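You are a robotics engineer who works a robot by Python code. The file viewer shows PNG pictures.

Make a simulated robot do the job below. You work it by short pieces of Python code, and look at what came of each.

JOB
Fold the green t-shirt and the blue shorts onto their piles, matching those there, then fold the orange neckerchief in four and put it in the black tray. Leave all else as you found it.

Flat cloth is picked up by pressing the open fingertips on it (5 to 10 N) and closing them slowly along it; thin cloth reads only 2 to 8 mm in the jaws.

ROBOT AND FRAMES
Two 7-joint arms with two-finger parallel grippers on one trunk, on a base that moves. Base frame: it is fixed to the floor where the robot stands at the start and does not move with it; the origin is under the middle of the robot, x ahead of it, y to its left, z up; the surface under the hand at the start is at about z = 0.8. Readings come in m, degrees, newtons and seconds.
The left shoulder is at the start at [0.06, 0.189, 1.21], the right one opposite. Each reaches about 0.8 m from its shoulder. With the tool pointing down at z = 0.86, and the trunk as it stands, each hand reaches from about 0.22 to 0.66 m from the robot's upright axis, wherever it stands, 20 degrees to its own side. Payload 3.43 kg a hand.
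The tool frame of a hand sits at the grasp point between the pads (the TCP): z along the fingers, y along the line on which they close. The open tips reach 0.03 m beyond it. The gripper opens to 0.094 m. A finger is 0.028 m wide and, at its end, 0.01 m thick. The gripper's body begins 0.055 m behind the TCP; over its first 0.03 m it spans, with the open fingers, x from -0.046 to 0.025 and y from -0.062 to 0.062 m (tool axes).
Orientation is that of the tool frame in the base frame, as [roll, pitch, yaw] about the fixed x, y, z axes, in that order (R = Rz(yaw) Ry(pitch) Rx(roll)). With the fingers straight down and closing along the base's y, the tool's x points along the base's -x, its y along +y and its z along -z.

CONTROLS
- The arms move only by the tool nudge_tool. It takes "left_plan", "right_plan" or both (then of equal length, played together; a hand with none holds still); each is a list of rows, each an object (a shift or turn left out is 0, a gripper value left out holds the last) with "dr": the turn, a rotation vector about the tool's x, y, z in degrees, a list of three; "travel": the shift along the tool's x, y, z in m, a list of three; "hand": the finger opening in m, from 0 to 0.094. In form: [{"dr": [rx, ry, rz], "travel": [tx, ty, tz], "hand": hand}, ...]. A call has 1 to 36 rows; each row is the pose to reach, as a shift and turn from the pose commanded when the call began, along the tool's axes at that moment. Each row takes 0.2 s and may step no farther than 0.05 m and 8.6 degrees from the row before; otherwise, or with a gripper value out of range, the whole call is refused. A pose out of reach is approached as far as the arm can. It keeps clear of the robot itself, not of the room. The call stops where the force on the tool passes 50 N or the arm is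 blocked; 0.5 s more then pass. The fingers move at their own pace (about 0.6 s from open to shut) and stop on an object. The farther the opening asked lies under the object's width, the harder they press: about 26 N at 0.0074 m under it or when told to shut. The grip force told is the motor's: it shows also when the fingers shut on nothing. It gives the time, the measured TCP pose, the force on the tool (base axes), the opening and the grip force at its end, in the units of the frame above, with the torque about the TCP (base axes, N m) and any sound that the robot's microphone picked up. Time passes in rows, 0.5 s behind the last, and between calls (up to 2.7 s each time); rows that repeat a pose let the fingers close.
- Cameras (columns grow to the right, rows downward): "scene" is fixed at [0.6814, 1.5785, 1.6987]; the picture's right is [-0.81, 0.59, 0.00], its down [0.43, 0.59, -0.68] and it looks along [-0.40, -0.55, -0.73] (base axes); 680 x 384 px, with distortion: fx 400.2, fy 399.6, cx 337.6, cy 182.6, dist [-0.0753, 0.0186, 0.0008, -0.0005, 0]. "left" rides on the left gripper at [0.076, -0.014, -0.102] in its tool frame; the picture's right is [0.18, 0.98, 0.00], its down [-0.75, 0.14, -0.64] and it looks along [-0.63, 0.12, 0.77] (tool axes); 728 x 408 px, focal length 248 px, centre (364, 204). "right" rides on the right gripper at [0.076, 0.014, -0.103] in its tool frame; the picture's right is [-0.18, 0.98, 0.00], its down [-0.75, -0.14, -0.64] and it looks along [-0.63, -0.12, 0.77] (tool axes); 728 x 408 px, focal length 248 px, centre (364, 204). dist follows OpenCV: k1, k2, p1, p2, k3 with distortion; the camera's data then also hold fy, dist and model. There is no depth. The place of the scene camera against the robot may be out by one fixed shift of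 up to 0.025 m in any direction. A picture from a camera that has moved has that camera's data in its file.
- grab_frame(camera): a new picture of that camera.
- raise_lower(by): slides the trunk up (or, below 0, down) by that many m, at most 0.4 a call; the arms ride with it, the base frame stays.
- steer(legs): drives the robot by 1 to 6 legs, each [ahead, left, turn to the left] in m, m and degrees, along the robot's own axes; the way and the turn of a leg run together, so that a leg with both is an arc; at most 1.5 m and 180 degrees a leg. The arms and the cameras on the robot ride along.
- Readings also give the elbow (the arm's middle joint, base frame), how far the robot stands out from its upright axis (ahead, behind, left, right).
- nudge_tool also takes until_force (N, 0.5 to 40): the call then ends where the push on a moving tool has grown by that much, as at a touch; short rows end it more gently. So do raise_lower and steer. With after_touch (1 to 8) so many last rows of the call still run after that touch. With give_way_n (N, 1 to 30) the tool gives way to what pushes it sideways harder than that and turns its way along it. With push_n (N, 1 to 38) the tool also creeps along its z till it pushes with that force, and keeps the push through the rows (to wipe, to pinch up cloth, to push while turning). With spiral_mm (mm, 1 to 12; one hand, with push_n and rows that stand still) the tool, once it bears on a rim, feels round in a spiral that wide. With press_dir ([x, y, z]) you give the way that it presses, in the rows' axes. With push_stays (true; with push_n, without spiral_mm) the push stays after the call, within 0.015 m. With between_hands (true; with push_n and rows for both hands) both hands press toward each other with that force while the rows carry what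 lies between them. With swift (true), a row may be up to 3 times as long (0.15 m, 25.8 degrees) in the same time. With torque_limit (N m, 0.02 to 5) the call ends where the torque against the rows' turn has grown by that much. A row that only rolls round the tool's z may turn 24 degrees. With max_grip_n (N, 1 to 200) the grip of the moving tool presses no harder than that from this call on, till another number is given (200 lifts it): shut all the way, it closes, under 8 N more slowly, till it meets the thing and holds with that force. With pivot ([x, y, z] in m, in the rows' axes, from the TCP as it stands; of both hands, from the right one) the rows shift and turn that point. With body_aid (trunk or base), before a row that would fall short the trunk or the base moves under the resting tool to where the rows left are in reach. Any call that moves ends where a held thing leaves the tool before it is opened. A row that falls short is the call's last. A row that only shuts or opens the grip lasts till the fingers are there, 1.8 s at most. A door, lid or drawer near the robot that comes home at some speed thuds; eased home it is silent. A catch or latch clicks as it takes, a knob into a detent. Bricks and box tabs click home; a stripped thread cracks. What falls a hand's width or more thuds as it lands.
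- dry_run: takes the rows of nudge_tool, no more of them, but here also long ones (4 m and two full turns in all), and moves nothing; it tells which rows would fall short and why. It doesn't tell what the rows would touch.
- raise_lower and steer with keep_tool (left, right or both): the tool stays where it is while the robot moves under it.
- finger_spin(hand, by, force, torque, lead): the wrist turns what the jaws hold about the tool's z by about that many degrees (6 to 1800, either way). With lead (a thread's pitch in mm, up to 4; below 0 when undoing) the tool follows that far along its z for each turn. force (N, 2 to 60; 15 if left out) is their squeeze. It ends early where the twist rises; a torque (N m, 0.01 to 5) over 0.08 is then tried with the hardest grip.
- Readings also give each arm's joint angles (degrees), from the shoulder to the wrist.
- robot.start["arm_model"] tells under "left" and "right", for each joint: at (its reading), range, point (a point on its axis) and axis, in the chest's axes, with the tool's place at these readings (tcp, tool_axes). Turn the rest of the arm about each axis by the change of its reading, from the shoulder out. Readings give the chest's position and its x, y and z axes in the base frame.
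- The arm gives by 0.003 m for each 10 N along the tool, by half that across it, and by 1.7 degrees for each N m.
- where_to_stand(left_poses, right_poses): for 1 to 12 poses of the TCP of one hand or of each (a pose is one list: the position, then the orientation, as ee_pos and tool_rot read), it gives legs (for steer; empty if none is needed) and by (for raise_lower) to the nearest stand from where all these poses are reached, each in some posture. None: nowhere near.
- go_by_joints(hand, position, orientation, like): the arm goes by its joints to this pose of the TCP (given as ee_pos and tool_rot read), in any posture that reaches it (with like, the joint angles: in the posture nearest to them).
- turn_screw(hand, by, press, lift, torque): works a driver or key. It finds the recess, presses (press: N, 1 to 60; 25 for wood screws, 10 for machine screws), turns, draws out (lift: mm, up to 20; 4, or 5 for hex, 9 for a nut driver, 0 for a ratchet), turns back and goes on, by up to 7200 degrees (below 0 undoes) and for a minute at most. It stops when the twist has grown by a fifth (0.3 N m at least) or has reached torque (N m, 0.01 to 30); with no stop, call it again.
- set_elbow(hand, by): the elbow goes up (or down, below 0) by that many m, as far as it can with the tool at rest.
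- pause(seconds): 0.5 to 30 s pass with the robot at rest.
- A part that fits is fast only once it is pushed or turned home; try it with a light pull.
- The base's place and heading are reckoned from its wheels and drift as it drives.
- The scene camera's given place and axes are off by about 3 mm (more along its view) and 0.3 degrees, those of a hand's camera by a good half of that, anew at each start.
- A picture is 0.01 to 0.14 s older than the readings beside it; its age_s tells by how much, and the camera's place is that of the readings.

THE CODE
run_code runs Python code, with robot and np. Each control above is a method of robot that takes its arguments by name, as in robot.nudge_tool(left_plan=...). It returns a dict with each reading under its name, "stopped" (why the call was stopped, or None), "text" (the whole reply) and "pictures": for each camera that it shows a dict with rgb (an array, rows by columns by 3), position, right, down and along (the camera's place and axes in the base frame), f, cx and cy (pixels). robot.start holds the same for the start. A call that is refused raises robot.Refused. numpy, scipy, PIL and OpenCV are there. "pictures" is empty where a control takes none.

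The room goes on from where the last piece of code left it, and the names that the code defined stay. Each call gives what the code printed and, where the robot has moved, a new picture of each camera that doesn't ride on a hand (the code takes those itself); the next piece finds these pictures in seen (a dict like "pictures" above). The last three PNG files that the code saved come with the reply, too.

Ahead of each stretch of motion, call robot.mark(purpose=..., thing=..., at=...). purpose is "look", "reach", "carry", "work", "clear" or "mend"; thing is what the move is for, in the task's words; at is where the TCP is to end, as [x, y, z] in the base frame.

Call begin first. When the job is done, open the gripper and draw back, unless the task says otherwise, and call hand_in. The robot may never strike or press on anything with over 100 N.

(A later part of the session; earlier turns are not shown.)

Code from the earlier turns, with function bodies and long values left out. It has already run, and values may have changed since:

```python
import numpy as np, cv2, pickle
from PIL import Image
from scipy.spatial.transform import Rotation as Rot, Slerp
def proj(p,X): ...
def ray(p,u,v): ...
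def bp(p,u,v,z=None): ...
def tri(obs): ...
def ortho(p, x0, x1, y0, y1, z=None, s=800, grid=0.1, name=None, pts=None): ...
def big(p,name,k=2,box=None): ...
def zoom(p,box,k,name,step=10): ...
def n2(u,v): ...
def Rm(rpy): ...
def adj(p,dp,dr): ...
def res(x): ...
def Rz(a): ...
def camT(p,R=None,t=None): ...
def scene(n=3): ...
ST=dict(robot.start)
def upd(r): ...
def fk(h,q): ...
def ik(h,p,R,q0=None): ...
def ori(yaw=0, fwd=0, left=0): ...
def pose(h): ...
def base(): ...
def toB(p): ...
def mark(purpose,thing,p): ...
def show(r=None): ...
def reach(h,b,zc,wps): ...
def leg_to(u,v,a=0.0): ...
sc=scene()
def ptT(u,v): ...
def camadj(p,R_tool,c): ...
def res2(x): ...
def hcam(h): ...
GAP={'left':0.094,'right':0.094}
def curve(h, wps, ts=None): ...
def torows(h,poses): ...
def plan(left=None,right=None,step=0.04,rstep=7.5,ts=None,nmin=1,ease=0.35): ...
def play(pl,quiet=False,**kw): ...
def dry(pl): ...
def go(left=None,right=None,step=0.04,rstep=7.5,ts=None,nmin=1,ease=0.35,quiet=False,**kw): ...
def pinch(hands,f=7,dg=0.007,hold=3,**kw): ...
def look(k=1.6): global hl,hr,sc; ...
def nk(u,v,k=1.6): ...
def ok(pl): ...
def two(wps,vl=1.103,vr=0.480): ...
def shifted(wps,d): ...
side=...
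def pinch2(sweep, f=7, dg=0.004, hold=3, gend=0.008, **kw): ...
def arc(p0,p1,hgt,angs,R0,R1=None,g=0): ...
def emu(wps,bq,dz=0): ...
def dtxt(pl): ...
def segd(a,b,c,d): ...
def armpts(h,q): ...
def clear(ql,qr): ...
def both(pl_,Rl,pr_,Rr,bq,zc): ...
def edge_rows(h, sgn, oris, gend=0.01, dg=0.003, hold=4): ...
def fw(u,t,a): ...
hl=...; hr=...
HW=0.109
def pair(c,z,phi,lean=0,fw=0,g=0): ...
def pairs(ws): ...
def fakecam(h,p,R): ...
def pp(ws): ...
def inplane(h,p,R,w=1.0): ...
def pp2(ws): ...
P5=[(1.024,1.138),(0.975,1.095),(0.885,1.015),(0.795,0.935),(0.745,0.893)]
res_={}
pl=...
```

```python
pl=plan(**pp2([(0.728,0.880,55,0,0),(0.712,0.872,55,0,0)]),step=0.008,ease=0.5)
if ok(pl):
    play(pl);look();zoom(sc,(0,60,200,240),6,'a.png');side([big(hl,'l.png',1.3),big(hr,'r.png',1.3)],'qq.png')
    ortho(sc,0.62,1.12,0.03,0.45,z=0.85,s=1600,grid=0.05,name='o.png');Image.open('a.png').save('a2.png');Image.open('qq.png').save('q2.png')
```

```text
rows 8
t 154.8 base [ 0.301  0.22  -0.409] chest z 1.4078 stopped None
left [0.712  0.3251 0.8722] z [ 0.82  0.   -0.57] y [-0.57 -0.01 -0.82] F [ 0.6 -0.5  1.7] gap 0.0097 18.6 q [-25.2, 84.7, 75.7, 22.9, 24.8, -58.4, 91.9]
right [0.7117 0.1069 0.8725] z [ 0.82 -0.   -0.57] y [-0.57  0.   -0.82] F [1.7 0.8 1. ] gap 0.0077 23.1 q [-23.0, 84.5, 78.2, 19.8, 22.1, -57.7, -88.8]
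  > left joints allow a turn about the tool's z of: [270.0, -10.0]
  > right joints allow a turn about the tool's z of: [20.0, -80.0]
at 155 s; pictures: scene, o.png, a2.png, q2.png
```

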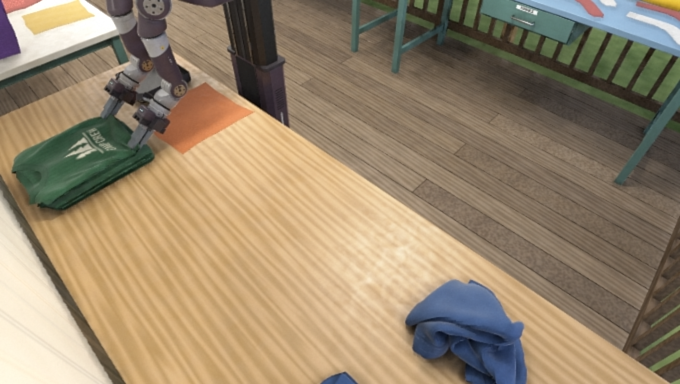

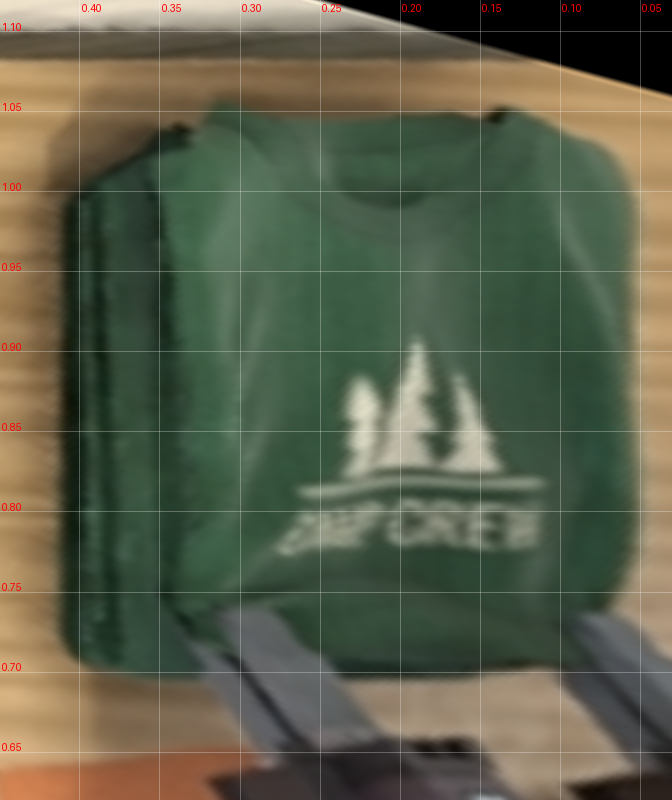

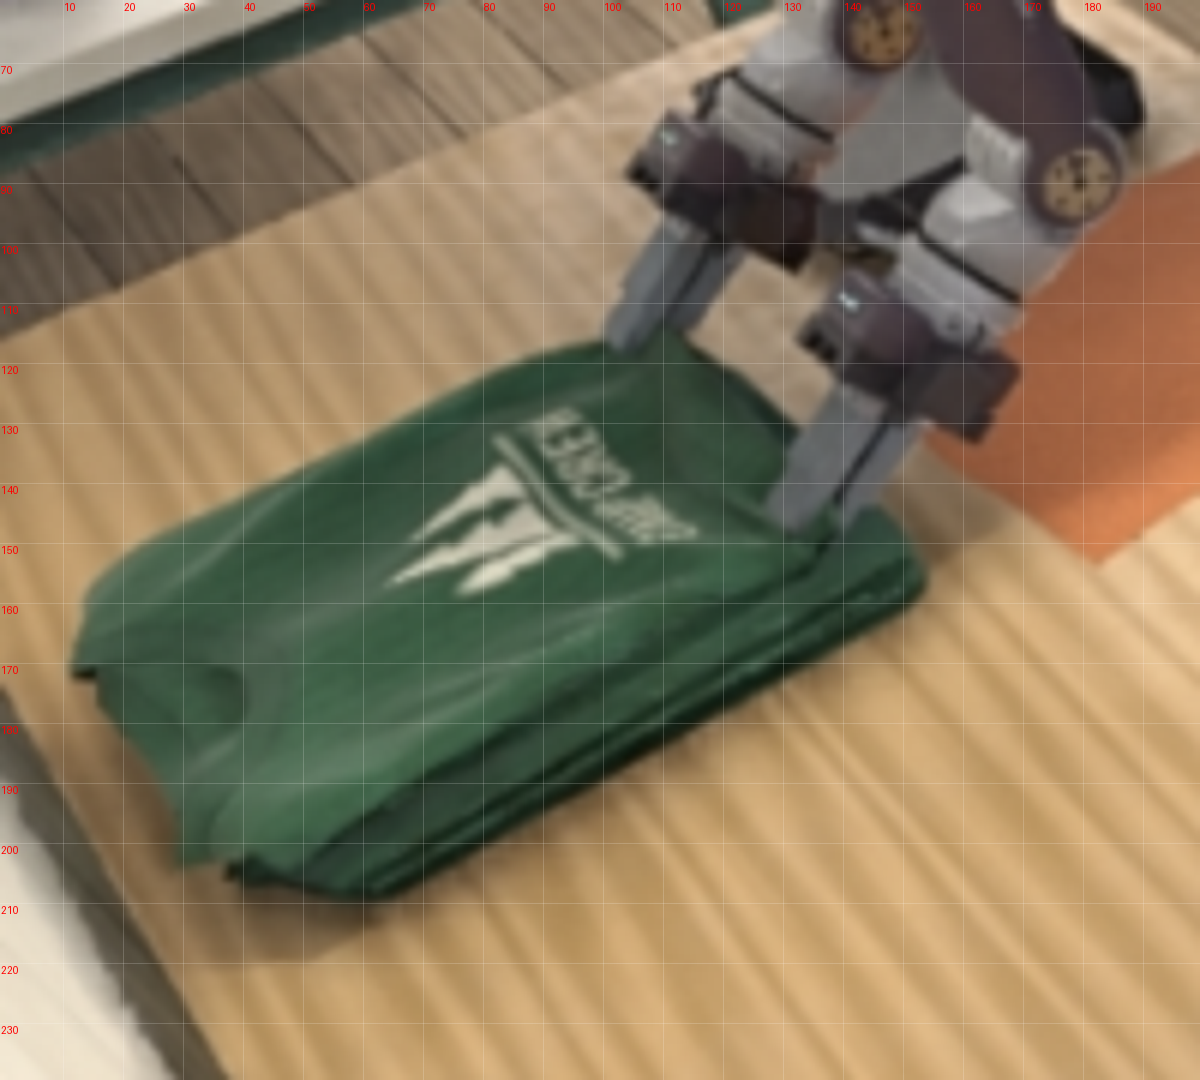

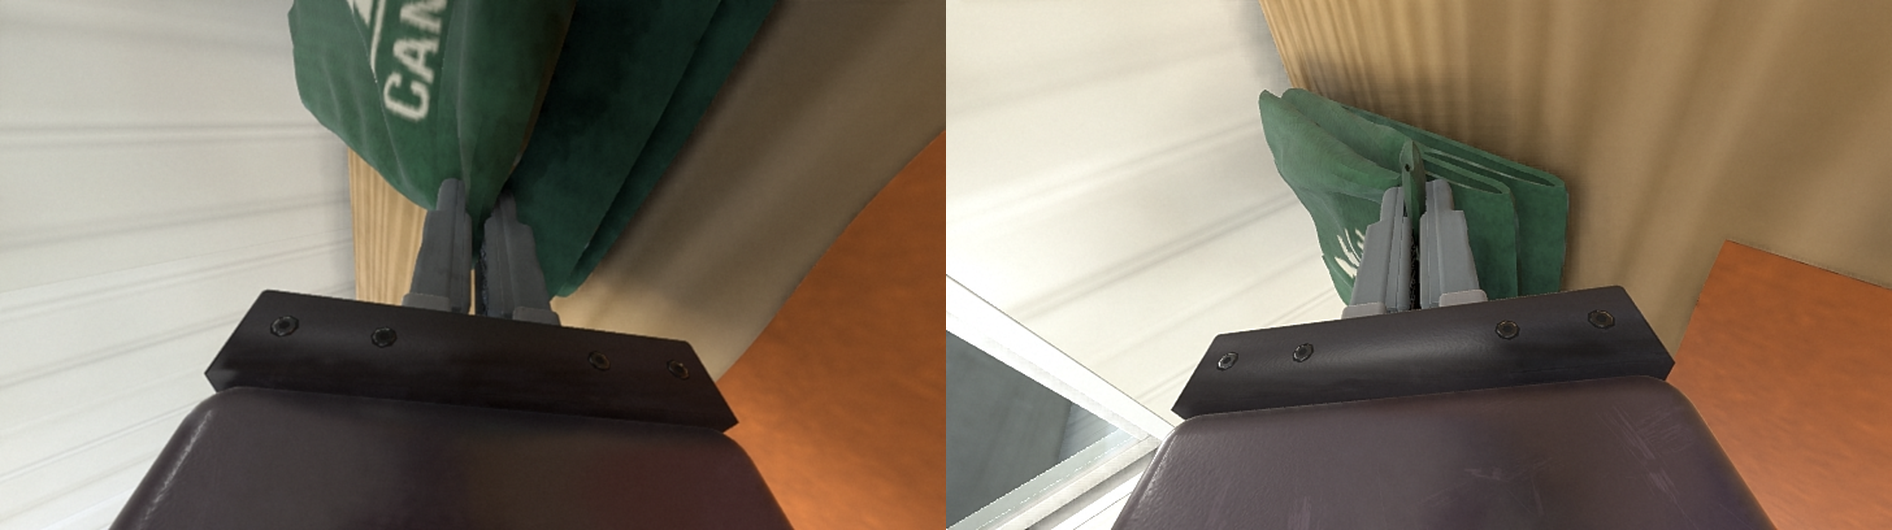

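```python
print(tri([(hl,*nk(372,72,1.3)),(sc,103,152.5)]))
big(hr,'r.png',6,(220,40,500,250));big(hl,'l.png',4,(200,0,500,250))
```

```text
(array([0.81560996, 0.28799654, 0.86970875]), [array([1.7, 1.6]), array([-0.4, -0.2])])
at 155 s; pictures: r.png, l.png
```

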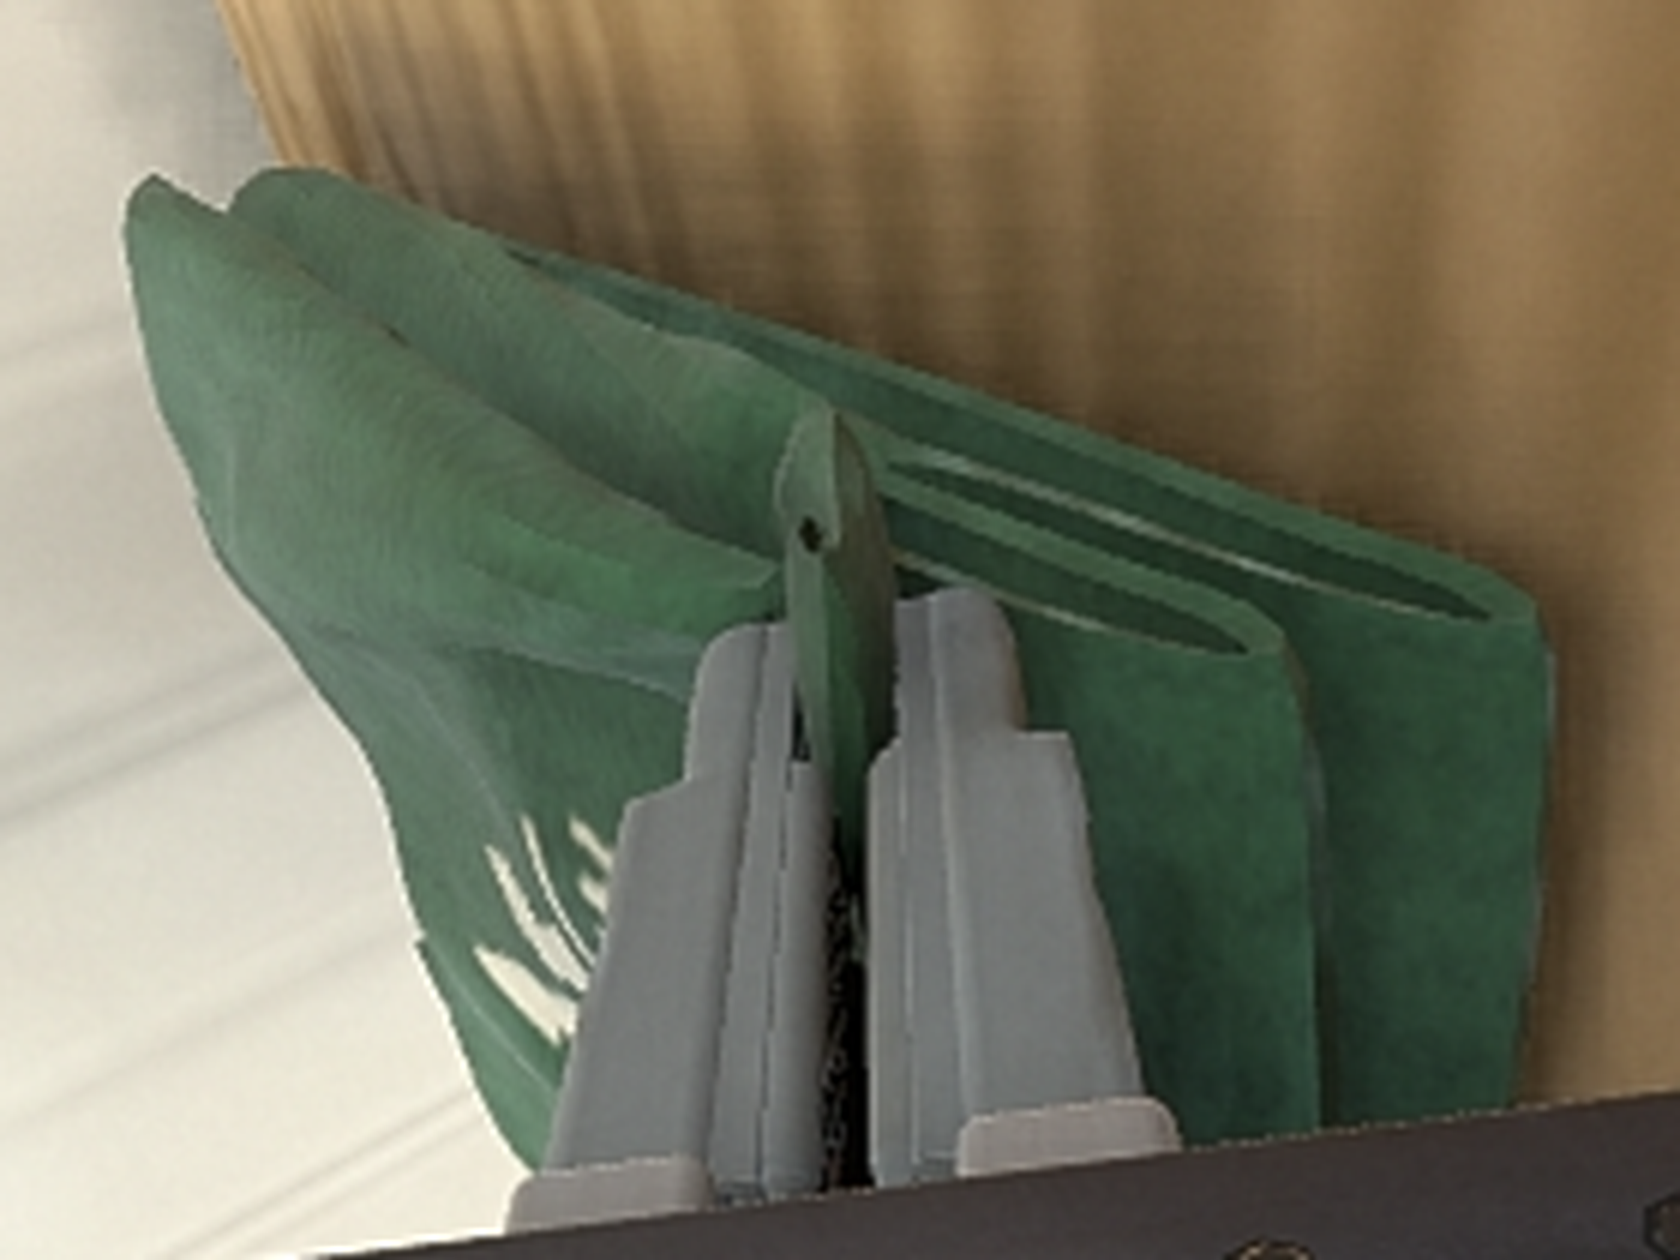

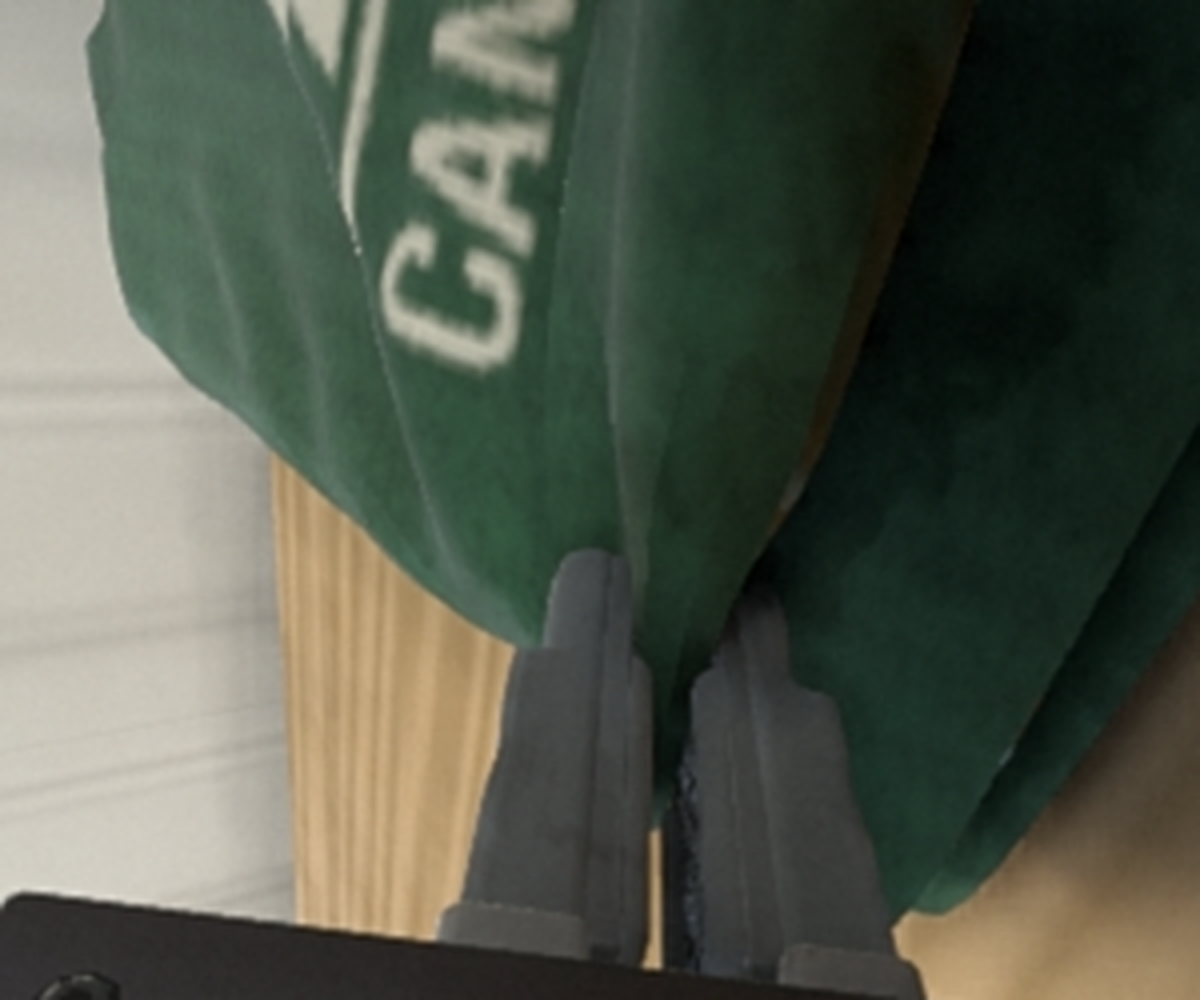

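```python
VC=0.223
mark('clear','green t-shirt',[0.66,VC+HW,1.0])
pl=plan(**pp2([(0.703,0.873,55,0,0),(0.702,0.877,55,0.028,0),(0.655,0.879,54,0.034,0),(0.635,0.92,48,0.04,0.1),(0.66,1.03,28,0.06,0.6)]),ts=[3,6,10,12,17],step=0.04,ease=0,nmin=17)
if ok(pl):
    play(pl);look();zoom(sc,(0,60,200,240),6,'a.png');side([big(hl,'l.png',1.3),big(hr,'r.png',1.3)],'qq.png')
    side([ortho(sc,0.62,1.12,0.0,0.45,z=0.855,s=1300,grid=0.05),ortho(hl,0.62,1.12,0.0,0.45,z=0.855,s=1300,grid=0.05),ortho(hr,0.62,1.12,0.0,0.45,z=0.855,s=1300,grid=0.05)],'o.png');Image.open('a.png').save('a2.png');Image.open('qq.png').save('q2.png')
```

```text
rows 17
t 155.7 base [ 0.301  0.22  -0.409] chest z 1.4078 stopped stopped in row 3 (right hand): the arm was blocked (forearm on the robot's body); the commanded pose is now the measured one
left [0.7088 0.3264 0.8726] z [ 0.82  0.   -0.57] y [-0.57 -0.   -0.82] F [ 0.9 -0.6  1.1] gap 0.0097 18.6 q [-25.3, 84.4, 76.3, 23.2, 24.7, -58.9, 92.2]
right [0.7103 0.1093 0.8736] z [ 0.82 -0.   -0.57] y [-0.57  0.   -0.82] F [1.  0.2 0.4] gap 0.0077 23.4 q [-23.9, 84.1, 78.5, 20.1, 23.0, -57.9, -88.6]
  > left joints allow a turn about the tool's z of: [270.0, 0.0]
  > right joints allow a turn about the tool's z of: [0.0, -80.0]
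  > the right forearm leant on something, up to 29 N
  > stops so far: 1
  > stopped in row 3 (right hand): the arm was blocked (forearm on the robot's body); the commanded pose is now the measured one
at 156 s; pictures: scene, o.png, a2.png, q2.png
```

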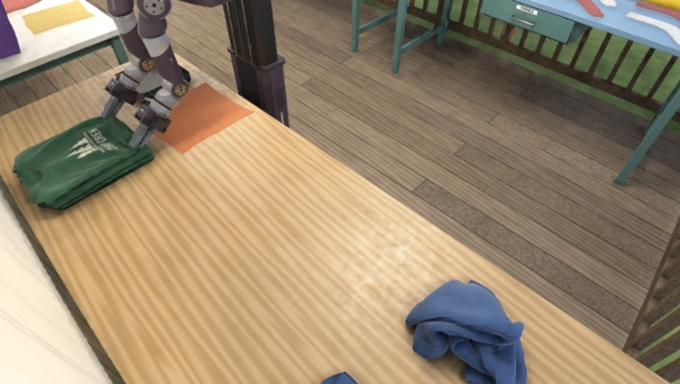

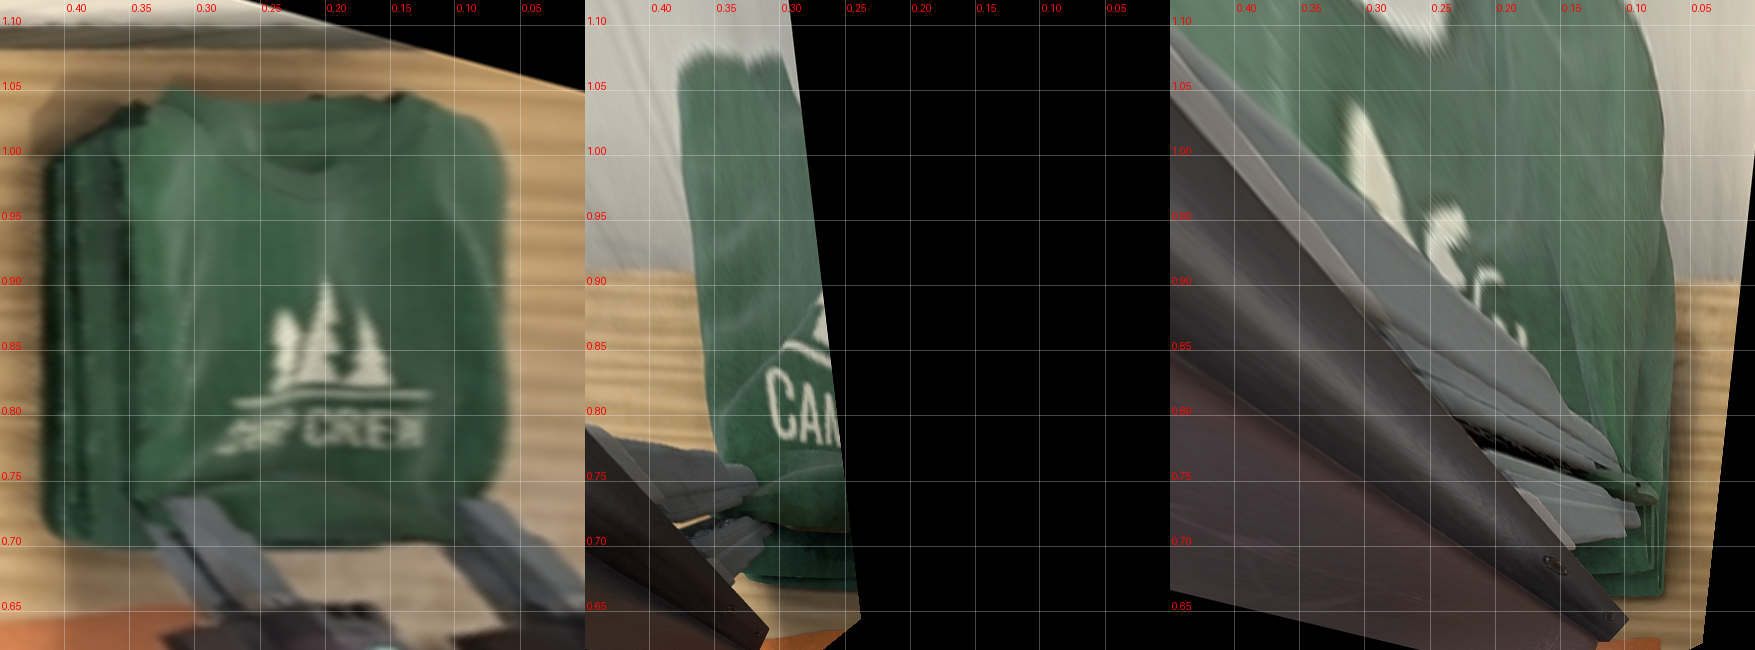

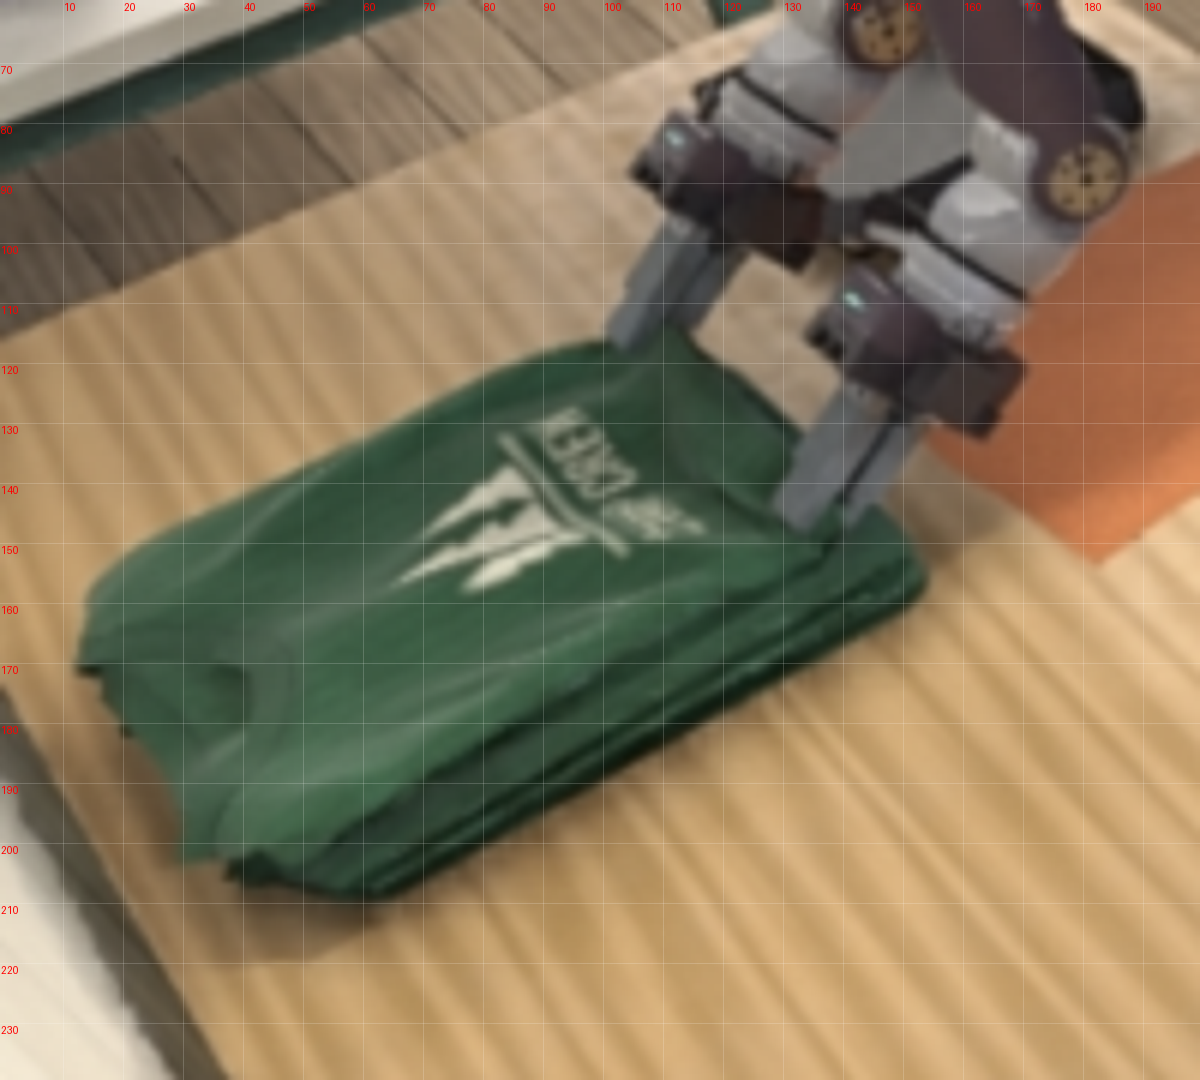

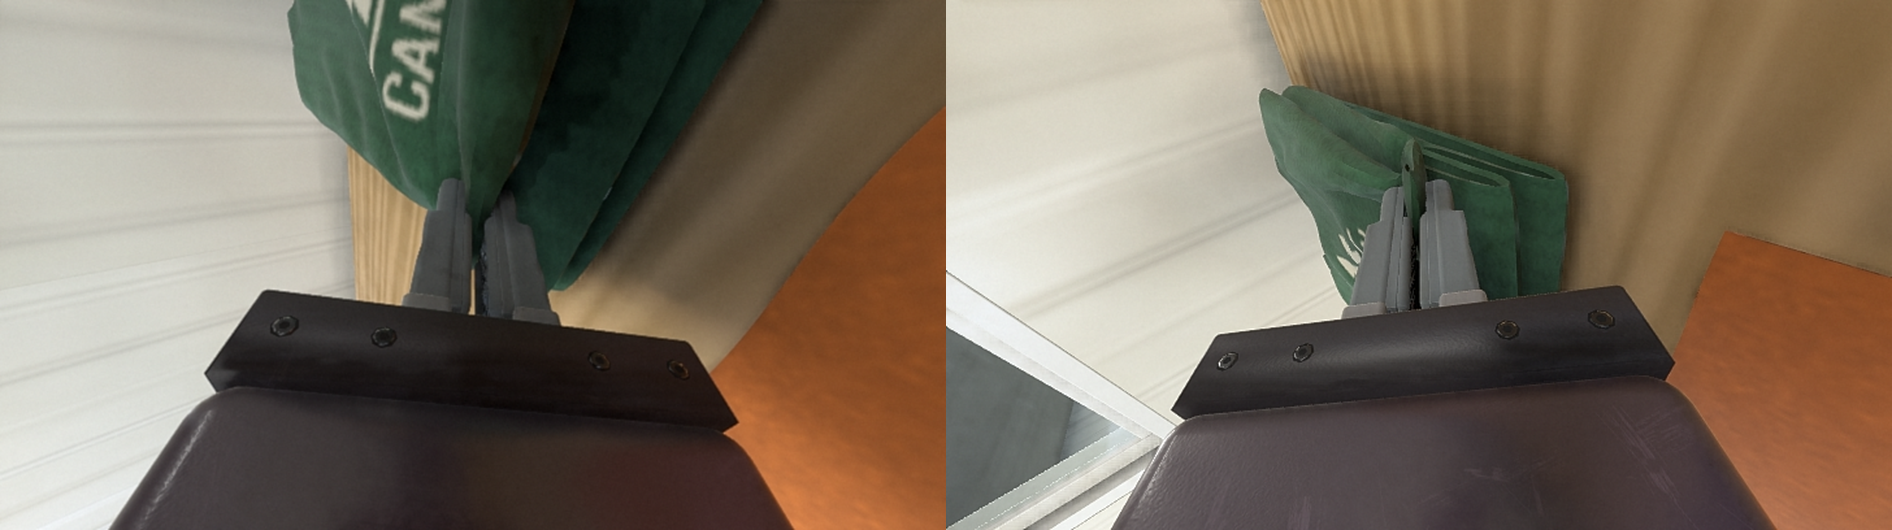

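```python
GAP['left']=GAP['right']=0
print(ST['left_elbow'],ST['right_elbow'])
for h in('left','right'):
    q=ST[h+'_joint angles']; print(h,[np.round(x,3) for x in fk(h,q)[2][1:6]])
mark('mend','green t-shirt',pose('right')[0])
r=upd(robot.set_elbow(hand='right',by=0.05));show(r)
r=upd(robot.set_elbow(hand='left',by=0.05));show(r)
for h in('left','right'):
    q=ST[h+'_joint angles']; print(h,[np.round(x,3) for x in fk(h,q)[2][1:6]])
```

```text
[0.4562, 0.4238, 1.2618] [0.4938, 0.1949, 1.2629]
left [array([0.059, 0.187, 0.001]), array([0.202, 0.12 , 0.016]), array([ 0.22 ,  0.112, -0.145]), array([ 0.246,  0.099, -0.234]), array([ 0.235,  0.105, -0.417])]
right [array([ 0.059, -0.19 ,  0.   ]), array([ 0.203, -0.126,  0.017]), array([ 0.217, -0.12 , -0.145]), array([ 0.245, -0.108, -0.233]), array([ 0.237, -0.111, -0.417])]
t 156.1 base [ 0.301  0.22  -0.409] chest z 1.4078 stopped None
left [0.7087 0.3265 0.8726] z [ 0.82  0.   -0.57] y [-0.57 -0.   -0.82] F [ 1.  -0.5  1. ] gap 0.0097 18.5 q [-25.3, 84.4, 76.4, 23.2, 24.7, -58.9, 92.2]
right [0.7102 0.1093 0.8736] z [ 0.82 -0.   -0.57] y [-0.57  0.   -0.82] F [1.1 0.1 0.3] gap 0.0077 23.6 q [-23.9, 84.1, 78.5, 20.1, 23.0, -57.9, -88.6]
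  > right hand out of reach, approached as far as the arm can: row 1
  > the right forearm leant on something, up to 6 N
  > stops so far: 1
t 156.6 base [ 0.301  0.22  -0.409] chest z 1.4078 stopped None
left [0.7087 0.3265 0.8726] z [ 0.82  0.   -0.57] y [-0.57 -0.   -0.82] F [ 1.  -0.5  1.1] gap 0.0097 18.4 q [-25.3, 84.4, 76.4, 23.2, 24.7, -58.9, 92.2]
right [0.7102 0.1093 0.8736] z [ 0.82 -0.   -0.57] y [-0.57  0.   -0.82] F [0.9 0.2 0.1] gap 0.0077 23.6 q [-23.9, 84.1, 78.5, 20.1, 23.0, -57.9, -88.6]
  > left hand out of reach, approached as far as the arm can: row 1
  > the right forearm leant on something, up to 5 N
  > stops so far: 1
left [array([0.059, 0.187, 0.001]), array([0.202, 0.12 , 0.016]), array([ 0.22 ,  0.112, -0.145]), array([ 0.245,  0.1  , -0.234]), array([ 0.234,  0.105, -0.417])]
right [array([ 0.059, -0.19 ,  0.   ]), array([ 0.203, -0.126,  0.017]), array([ 0.217, -0.12 , -0.145]), array([ 0.245, -0.108, -0.233]), array([ 0.237, -0.111, -0.417])]
at 157 s; pictures: scene
```

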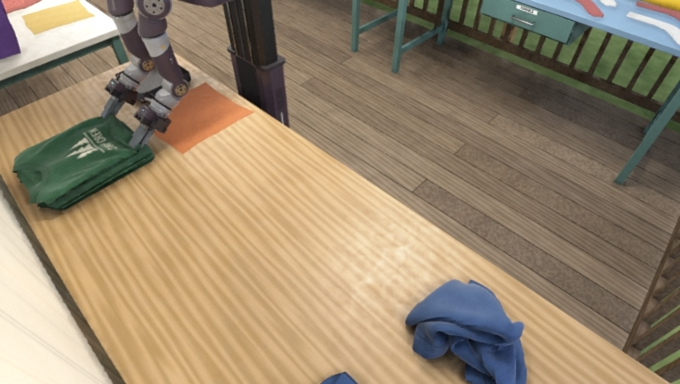

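```python
r=upd(robot.steer(legs=[[-0.14,0,0]],keep_tool='both'));show(r)
for h in('left','right'):
    q=ST[h+'_joint angles']; print(h,[np.round(x,3) for x in fk(h,q)[2][1:6]])
```

```text
t 159.9 base [ 0.162  0.224 -0.409] chest z 1.4079 stopped None
left [0.7086 0.3281 0.8726] z [ 0.82  0.   -0.57] y [-0.57 -0.01 -0.82] F [ 0.5 -1.   1.2] gap 0.0097 18.5 q [-14.5, 95.9, 50.9, 16.7, 19.4, -39.6, 83.7]
right [0.71   0.1106 0.8737] z [ 0.82 -0.   -0.57] y [-0.57  0.   -0.82] F [ 0.7 -0.2  0.7] gap 0.0077 22.9 q [-14.0, 96.1, 51.6, 14.8, 18.5, -38.7, -96.7]
  > the right forearm leant on something, up to 5 N
  > stops so far: 1
left [array([0.059, 0.187, 0.001]), array([ 0.212,  0.148, -0.016]), array([ 0.268,  0.133, -0.167]), array([ 0.324,  0.119, -0.24 ]), array([ 0.375,  0.106, -0.417])]
right [array([ 0.059, -0.19 ,  0.   ]), array([ 0.212, -0.152, -0.016]), array([ 0.266, -0.139, -0.169]), array([ 0.323, -0.124, -0.241]), array([ 0.377, -0.111, -0.417])]
at 160 s; pictures: scene
```

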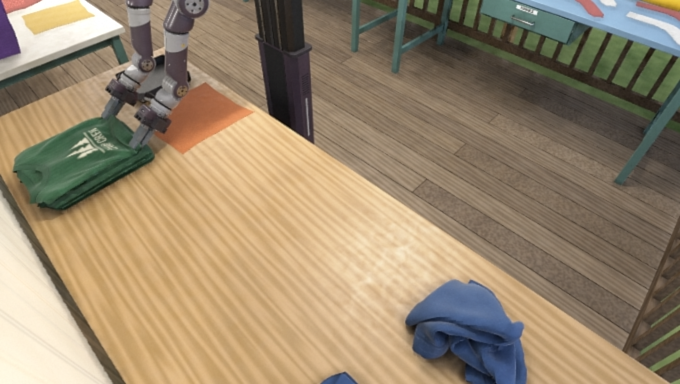

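```python
mark('clear','green t-shirt',[0.68,VC+HW,1.03])
pl=plan(**pp2([(0.704,0.874,55,0.012,0),(0.703,0.878,55,0.028,0),(0.662,0.880,52,0.034,0),(0.65,0.92,43,0.04,0.4),(0.67,1.03,22,0.06,1)]),ts=[2,4,8,10,15],step=0.04,ease=0,nmin=15)
if ok(pl):
    play(pl);look();zoom(sc,(0,60,200,240),6,'a.png');side([big(hl,'l.png',1.3),big(hr,'r.png',1.3)],'qq.png')
    side([ortho(sc,0.62,1.12,0.0,0.45,z=0.855,s=1300,grid=0.05),ortho(hl,0.62,1.12,0.0,0.45,z=0.855,s=1300,grid=0.05),ortho(hr,0.62,1.12,0.0,0.45,z=0.855,s=1300,grid=0.05)],'o.png');Image.open('a.png').save('a2.png');Image.open('qq.png').save('q2.png')
```

```text
rows 15
t 163.8 base [ 0.162  0.224 -0.409] chest z 1.4111 stopped None
left [0.6697 0.3323 1.0304] z [ 0.37 -0.06 -0.92] y [-0.93 -0.   -0.38] F [-0.7 -0.3 -0.1] gap 0.0598 0.1 q [-9.9, 38.0, 67.8, 52.7, 10.5, -0.9, 89.1]
right [0.6702 0.1149 1.0298] z [ 0.38  0.06 -0.92] y [-0.93 -0.   -0.38] F [ 0.5  0.7 -0.1] gap 0.0598 0.1 q [-10.8, 39.3, 65.4, 54.3, 15.3, -1.7, -95.5]
  > left joints allow a turn about the tool's z of: [360.0, -230.0]
  > right joints allow a turn about the tool's z of: [360.0, -250.0]
  > stops so far: 1
at 164 s; pictures: scene, o.png, a2.png, q2.png
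```

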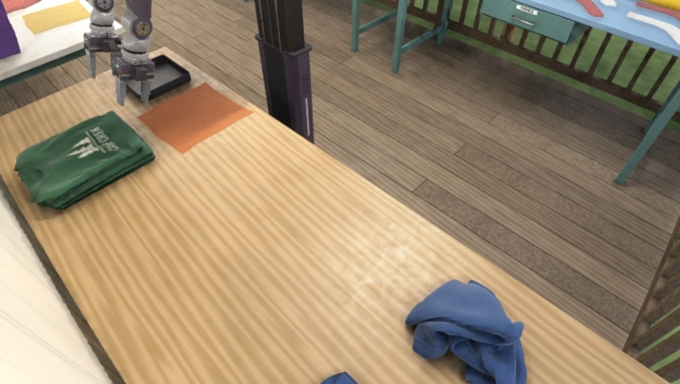

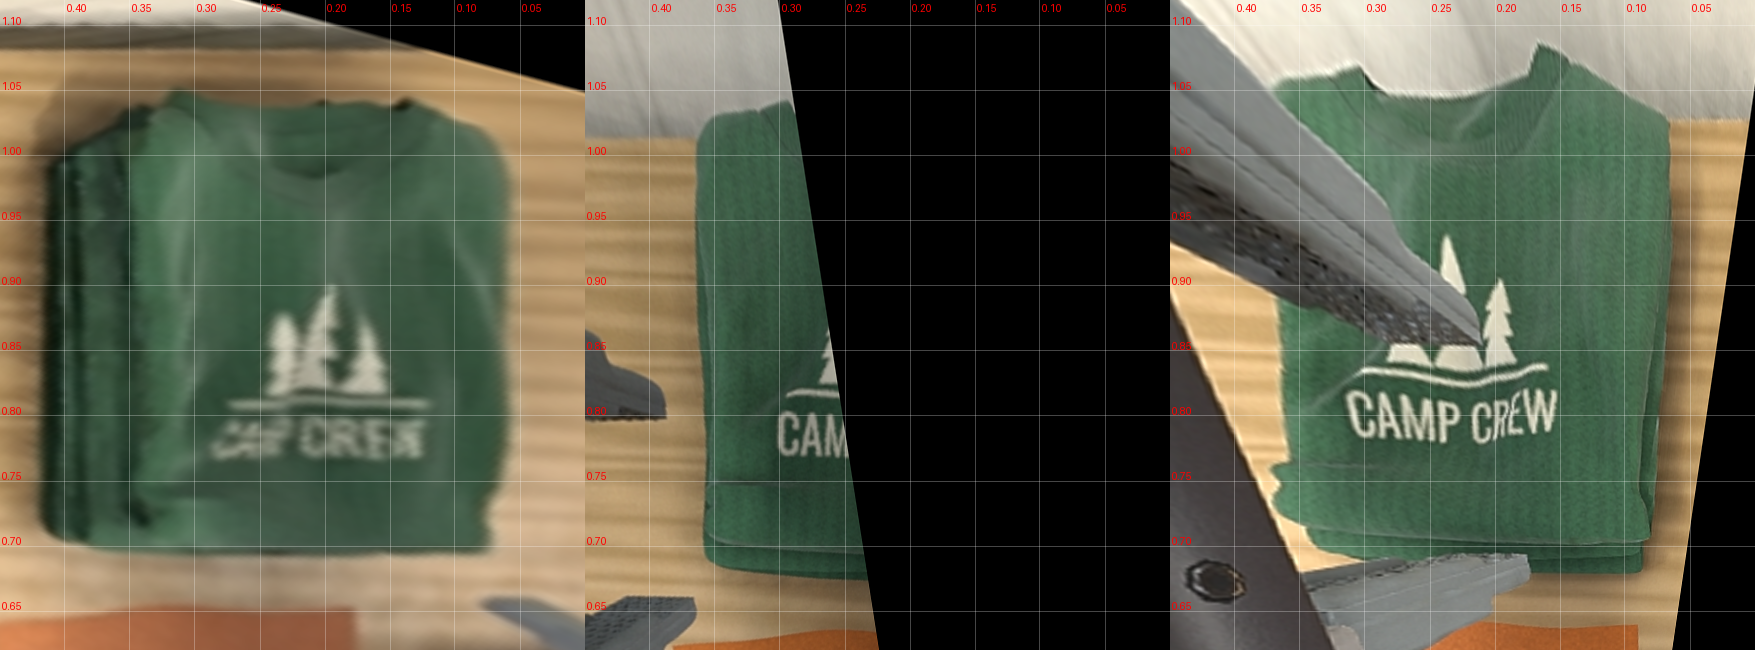

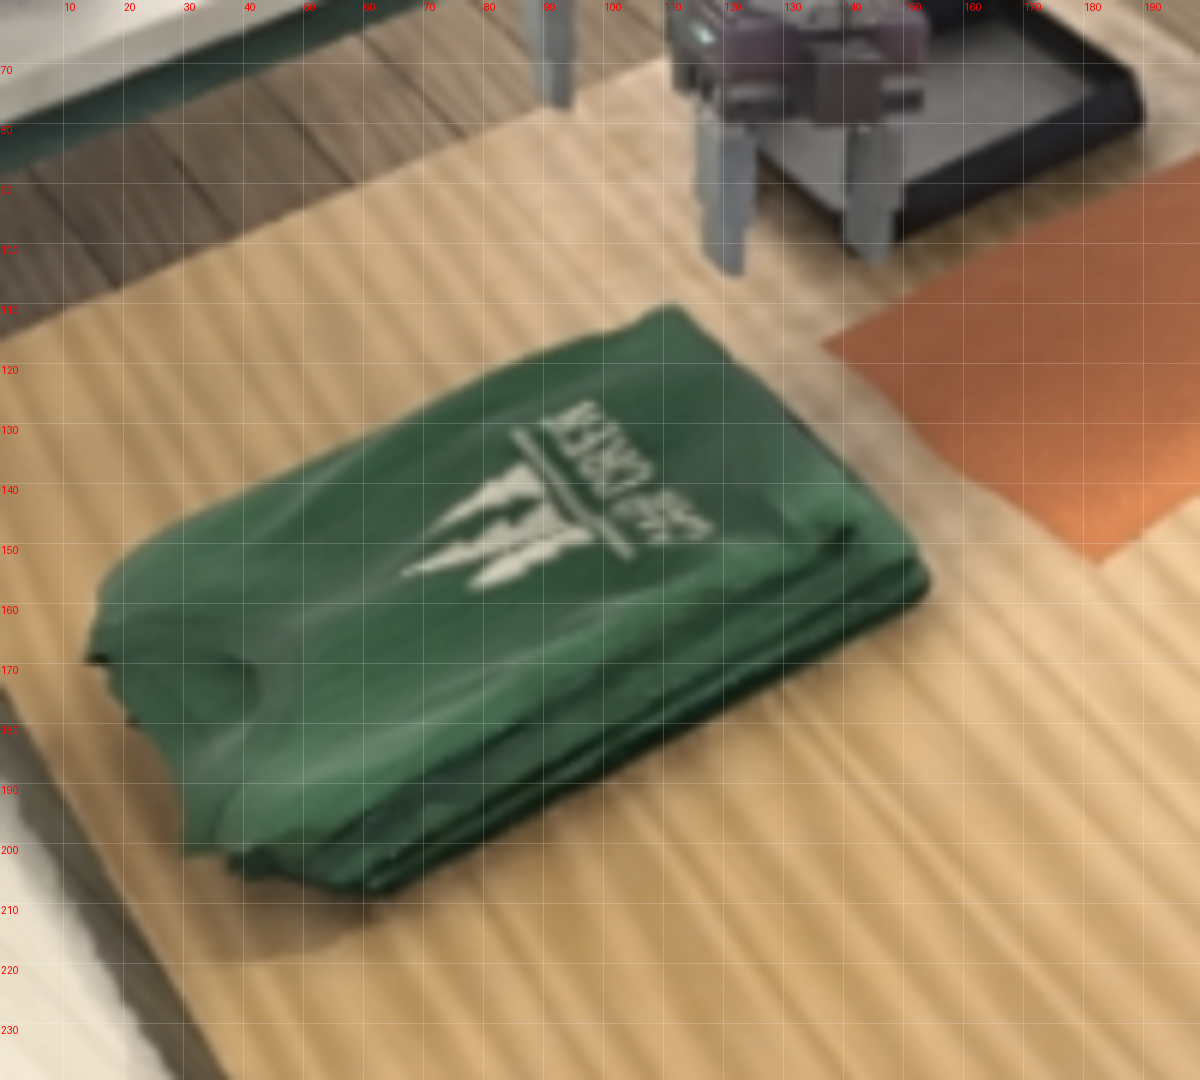

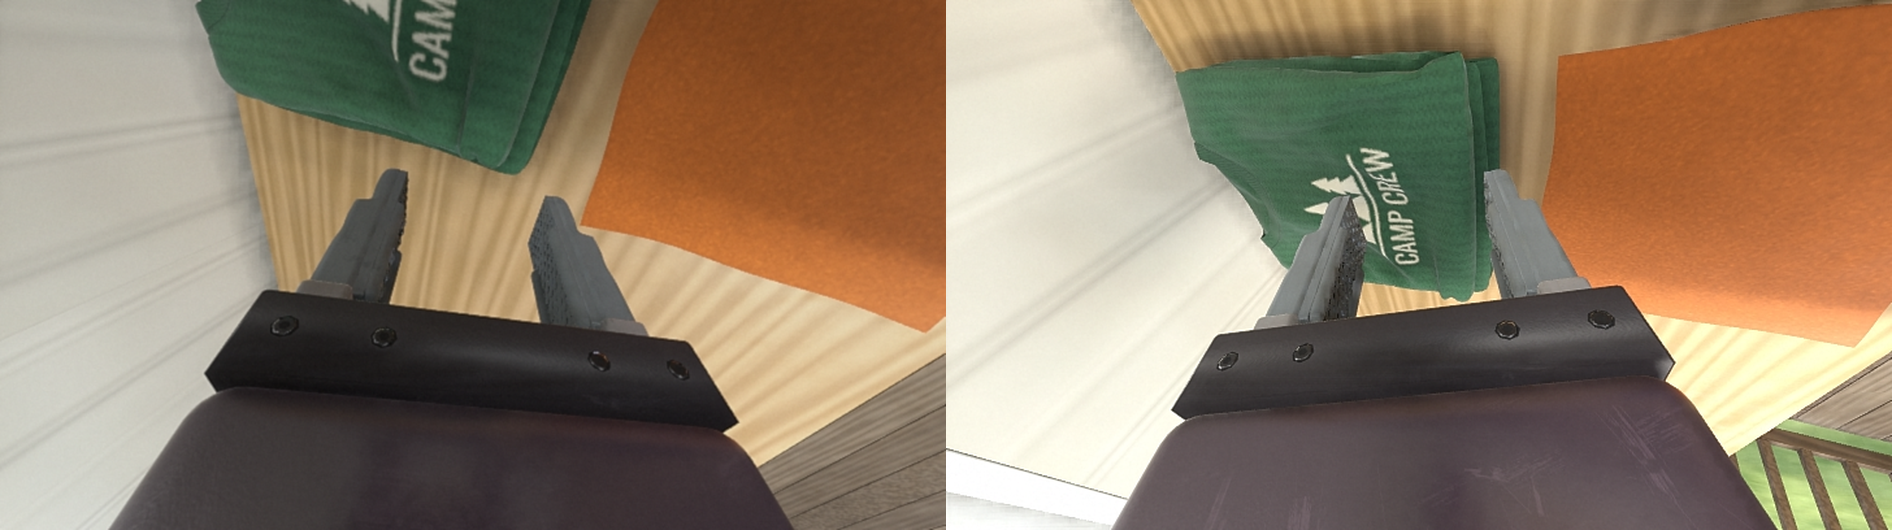

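```python
zoom(hr,(160,20,450,250),5,'a.png'); zoom(hl,(130,0,470,150),4,'b.png')
shirt_end=(hl,hr,sc)
```

```text
at 164 s; pictures: a.png, b.png
```

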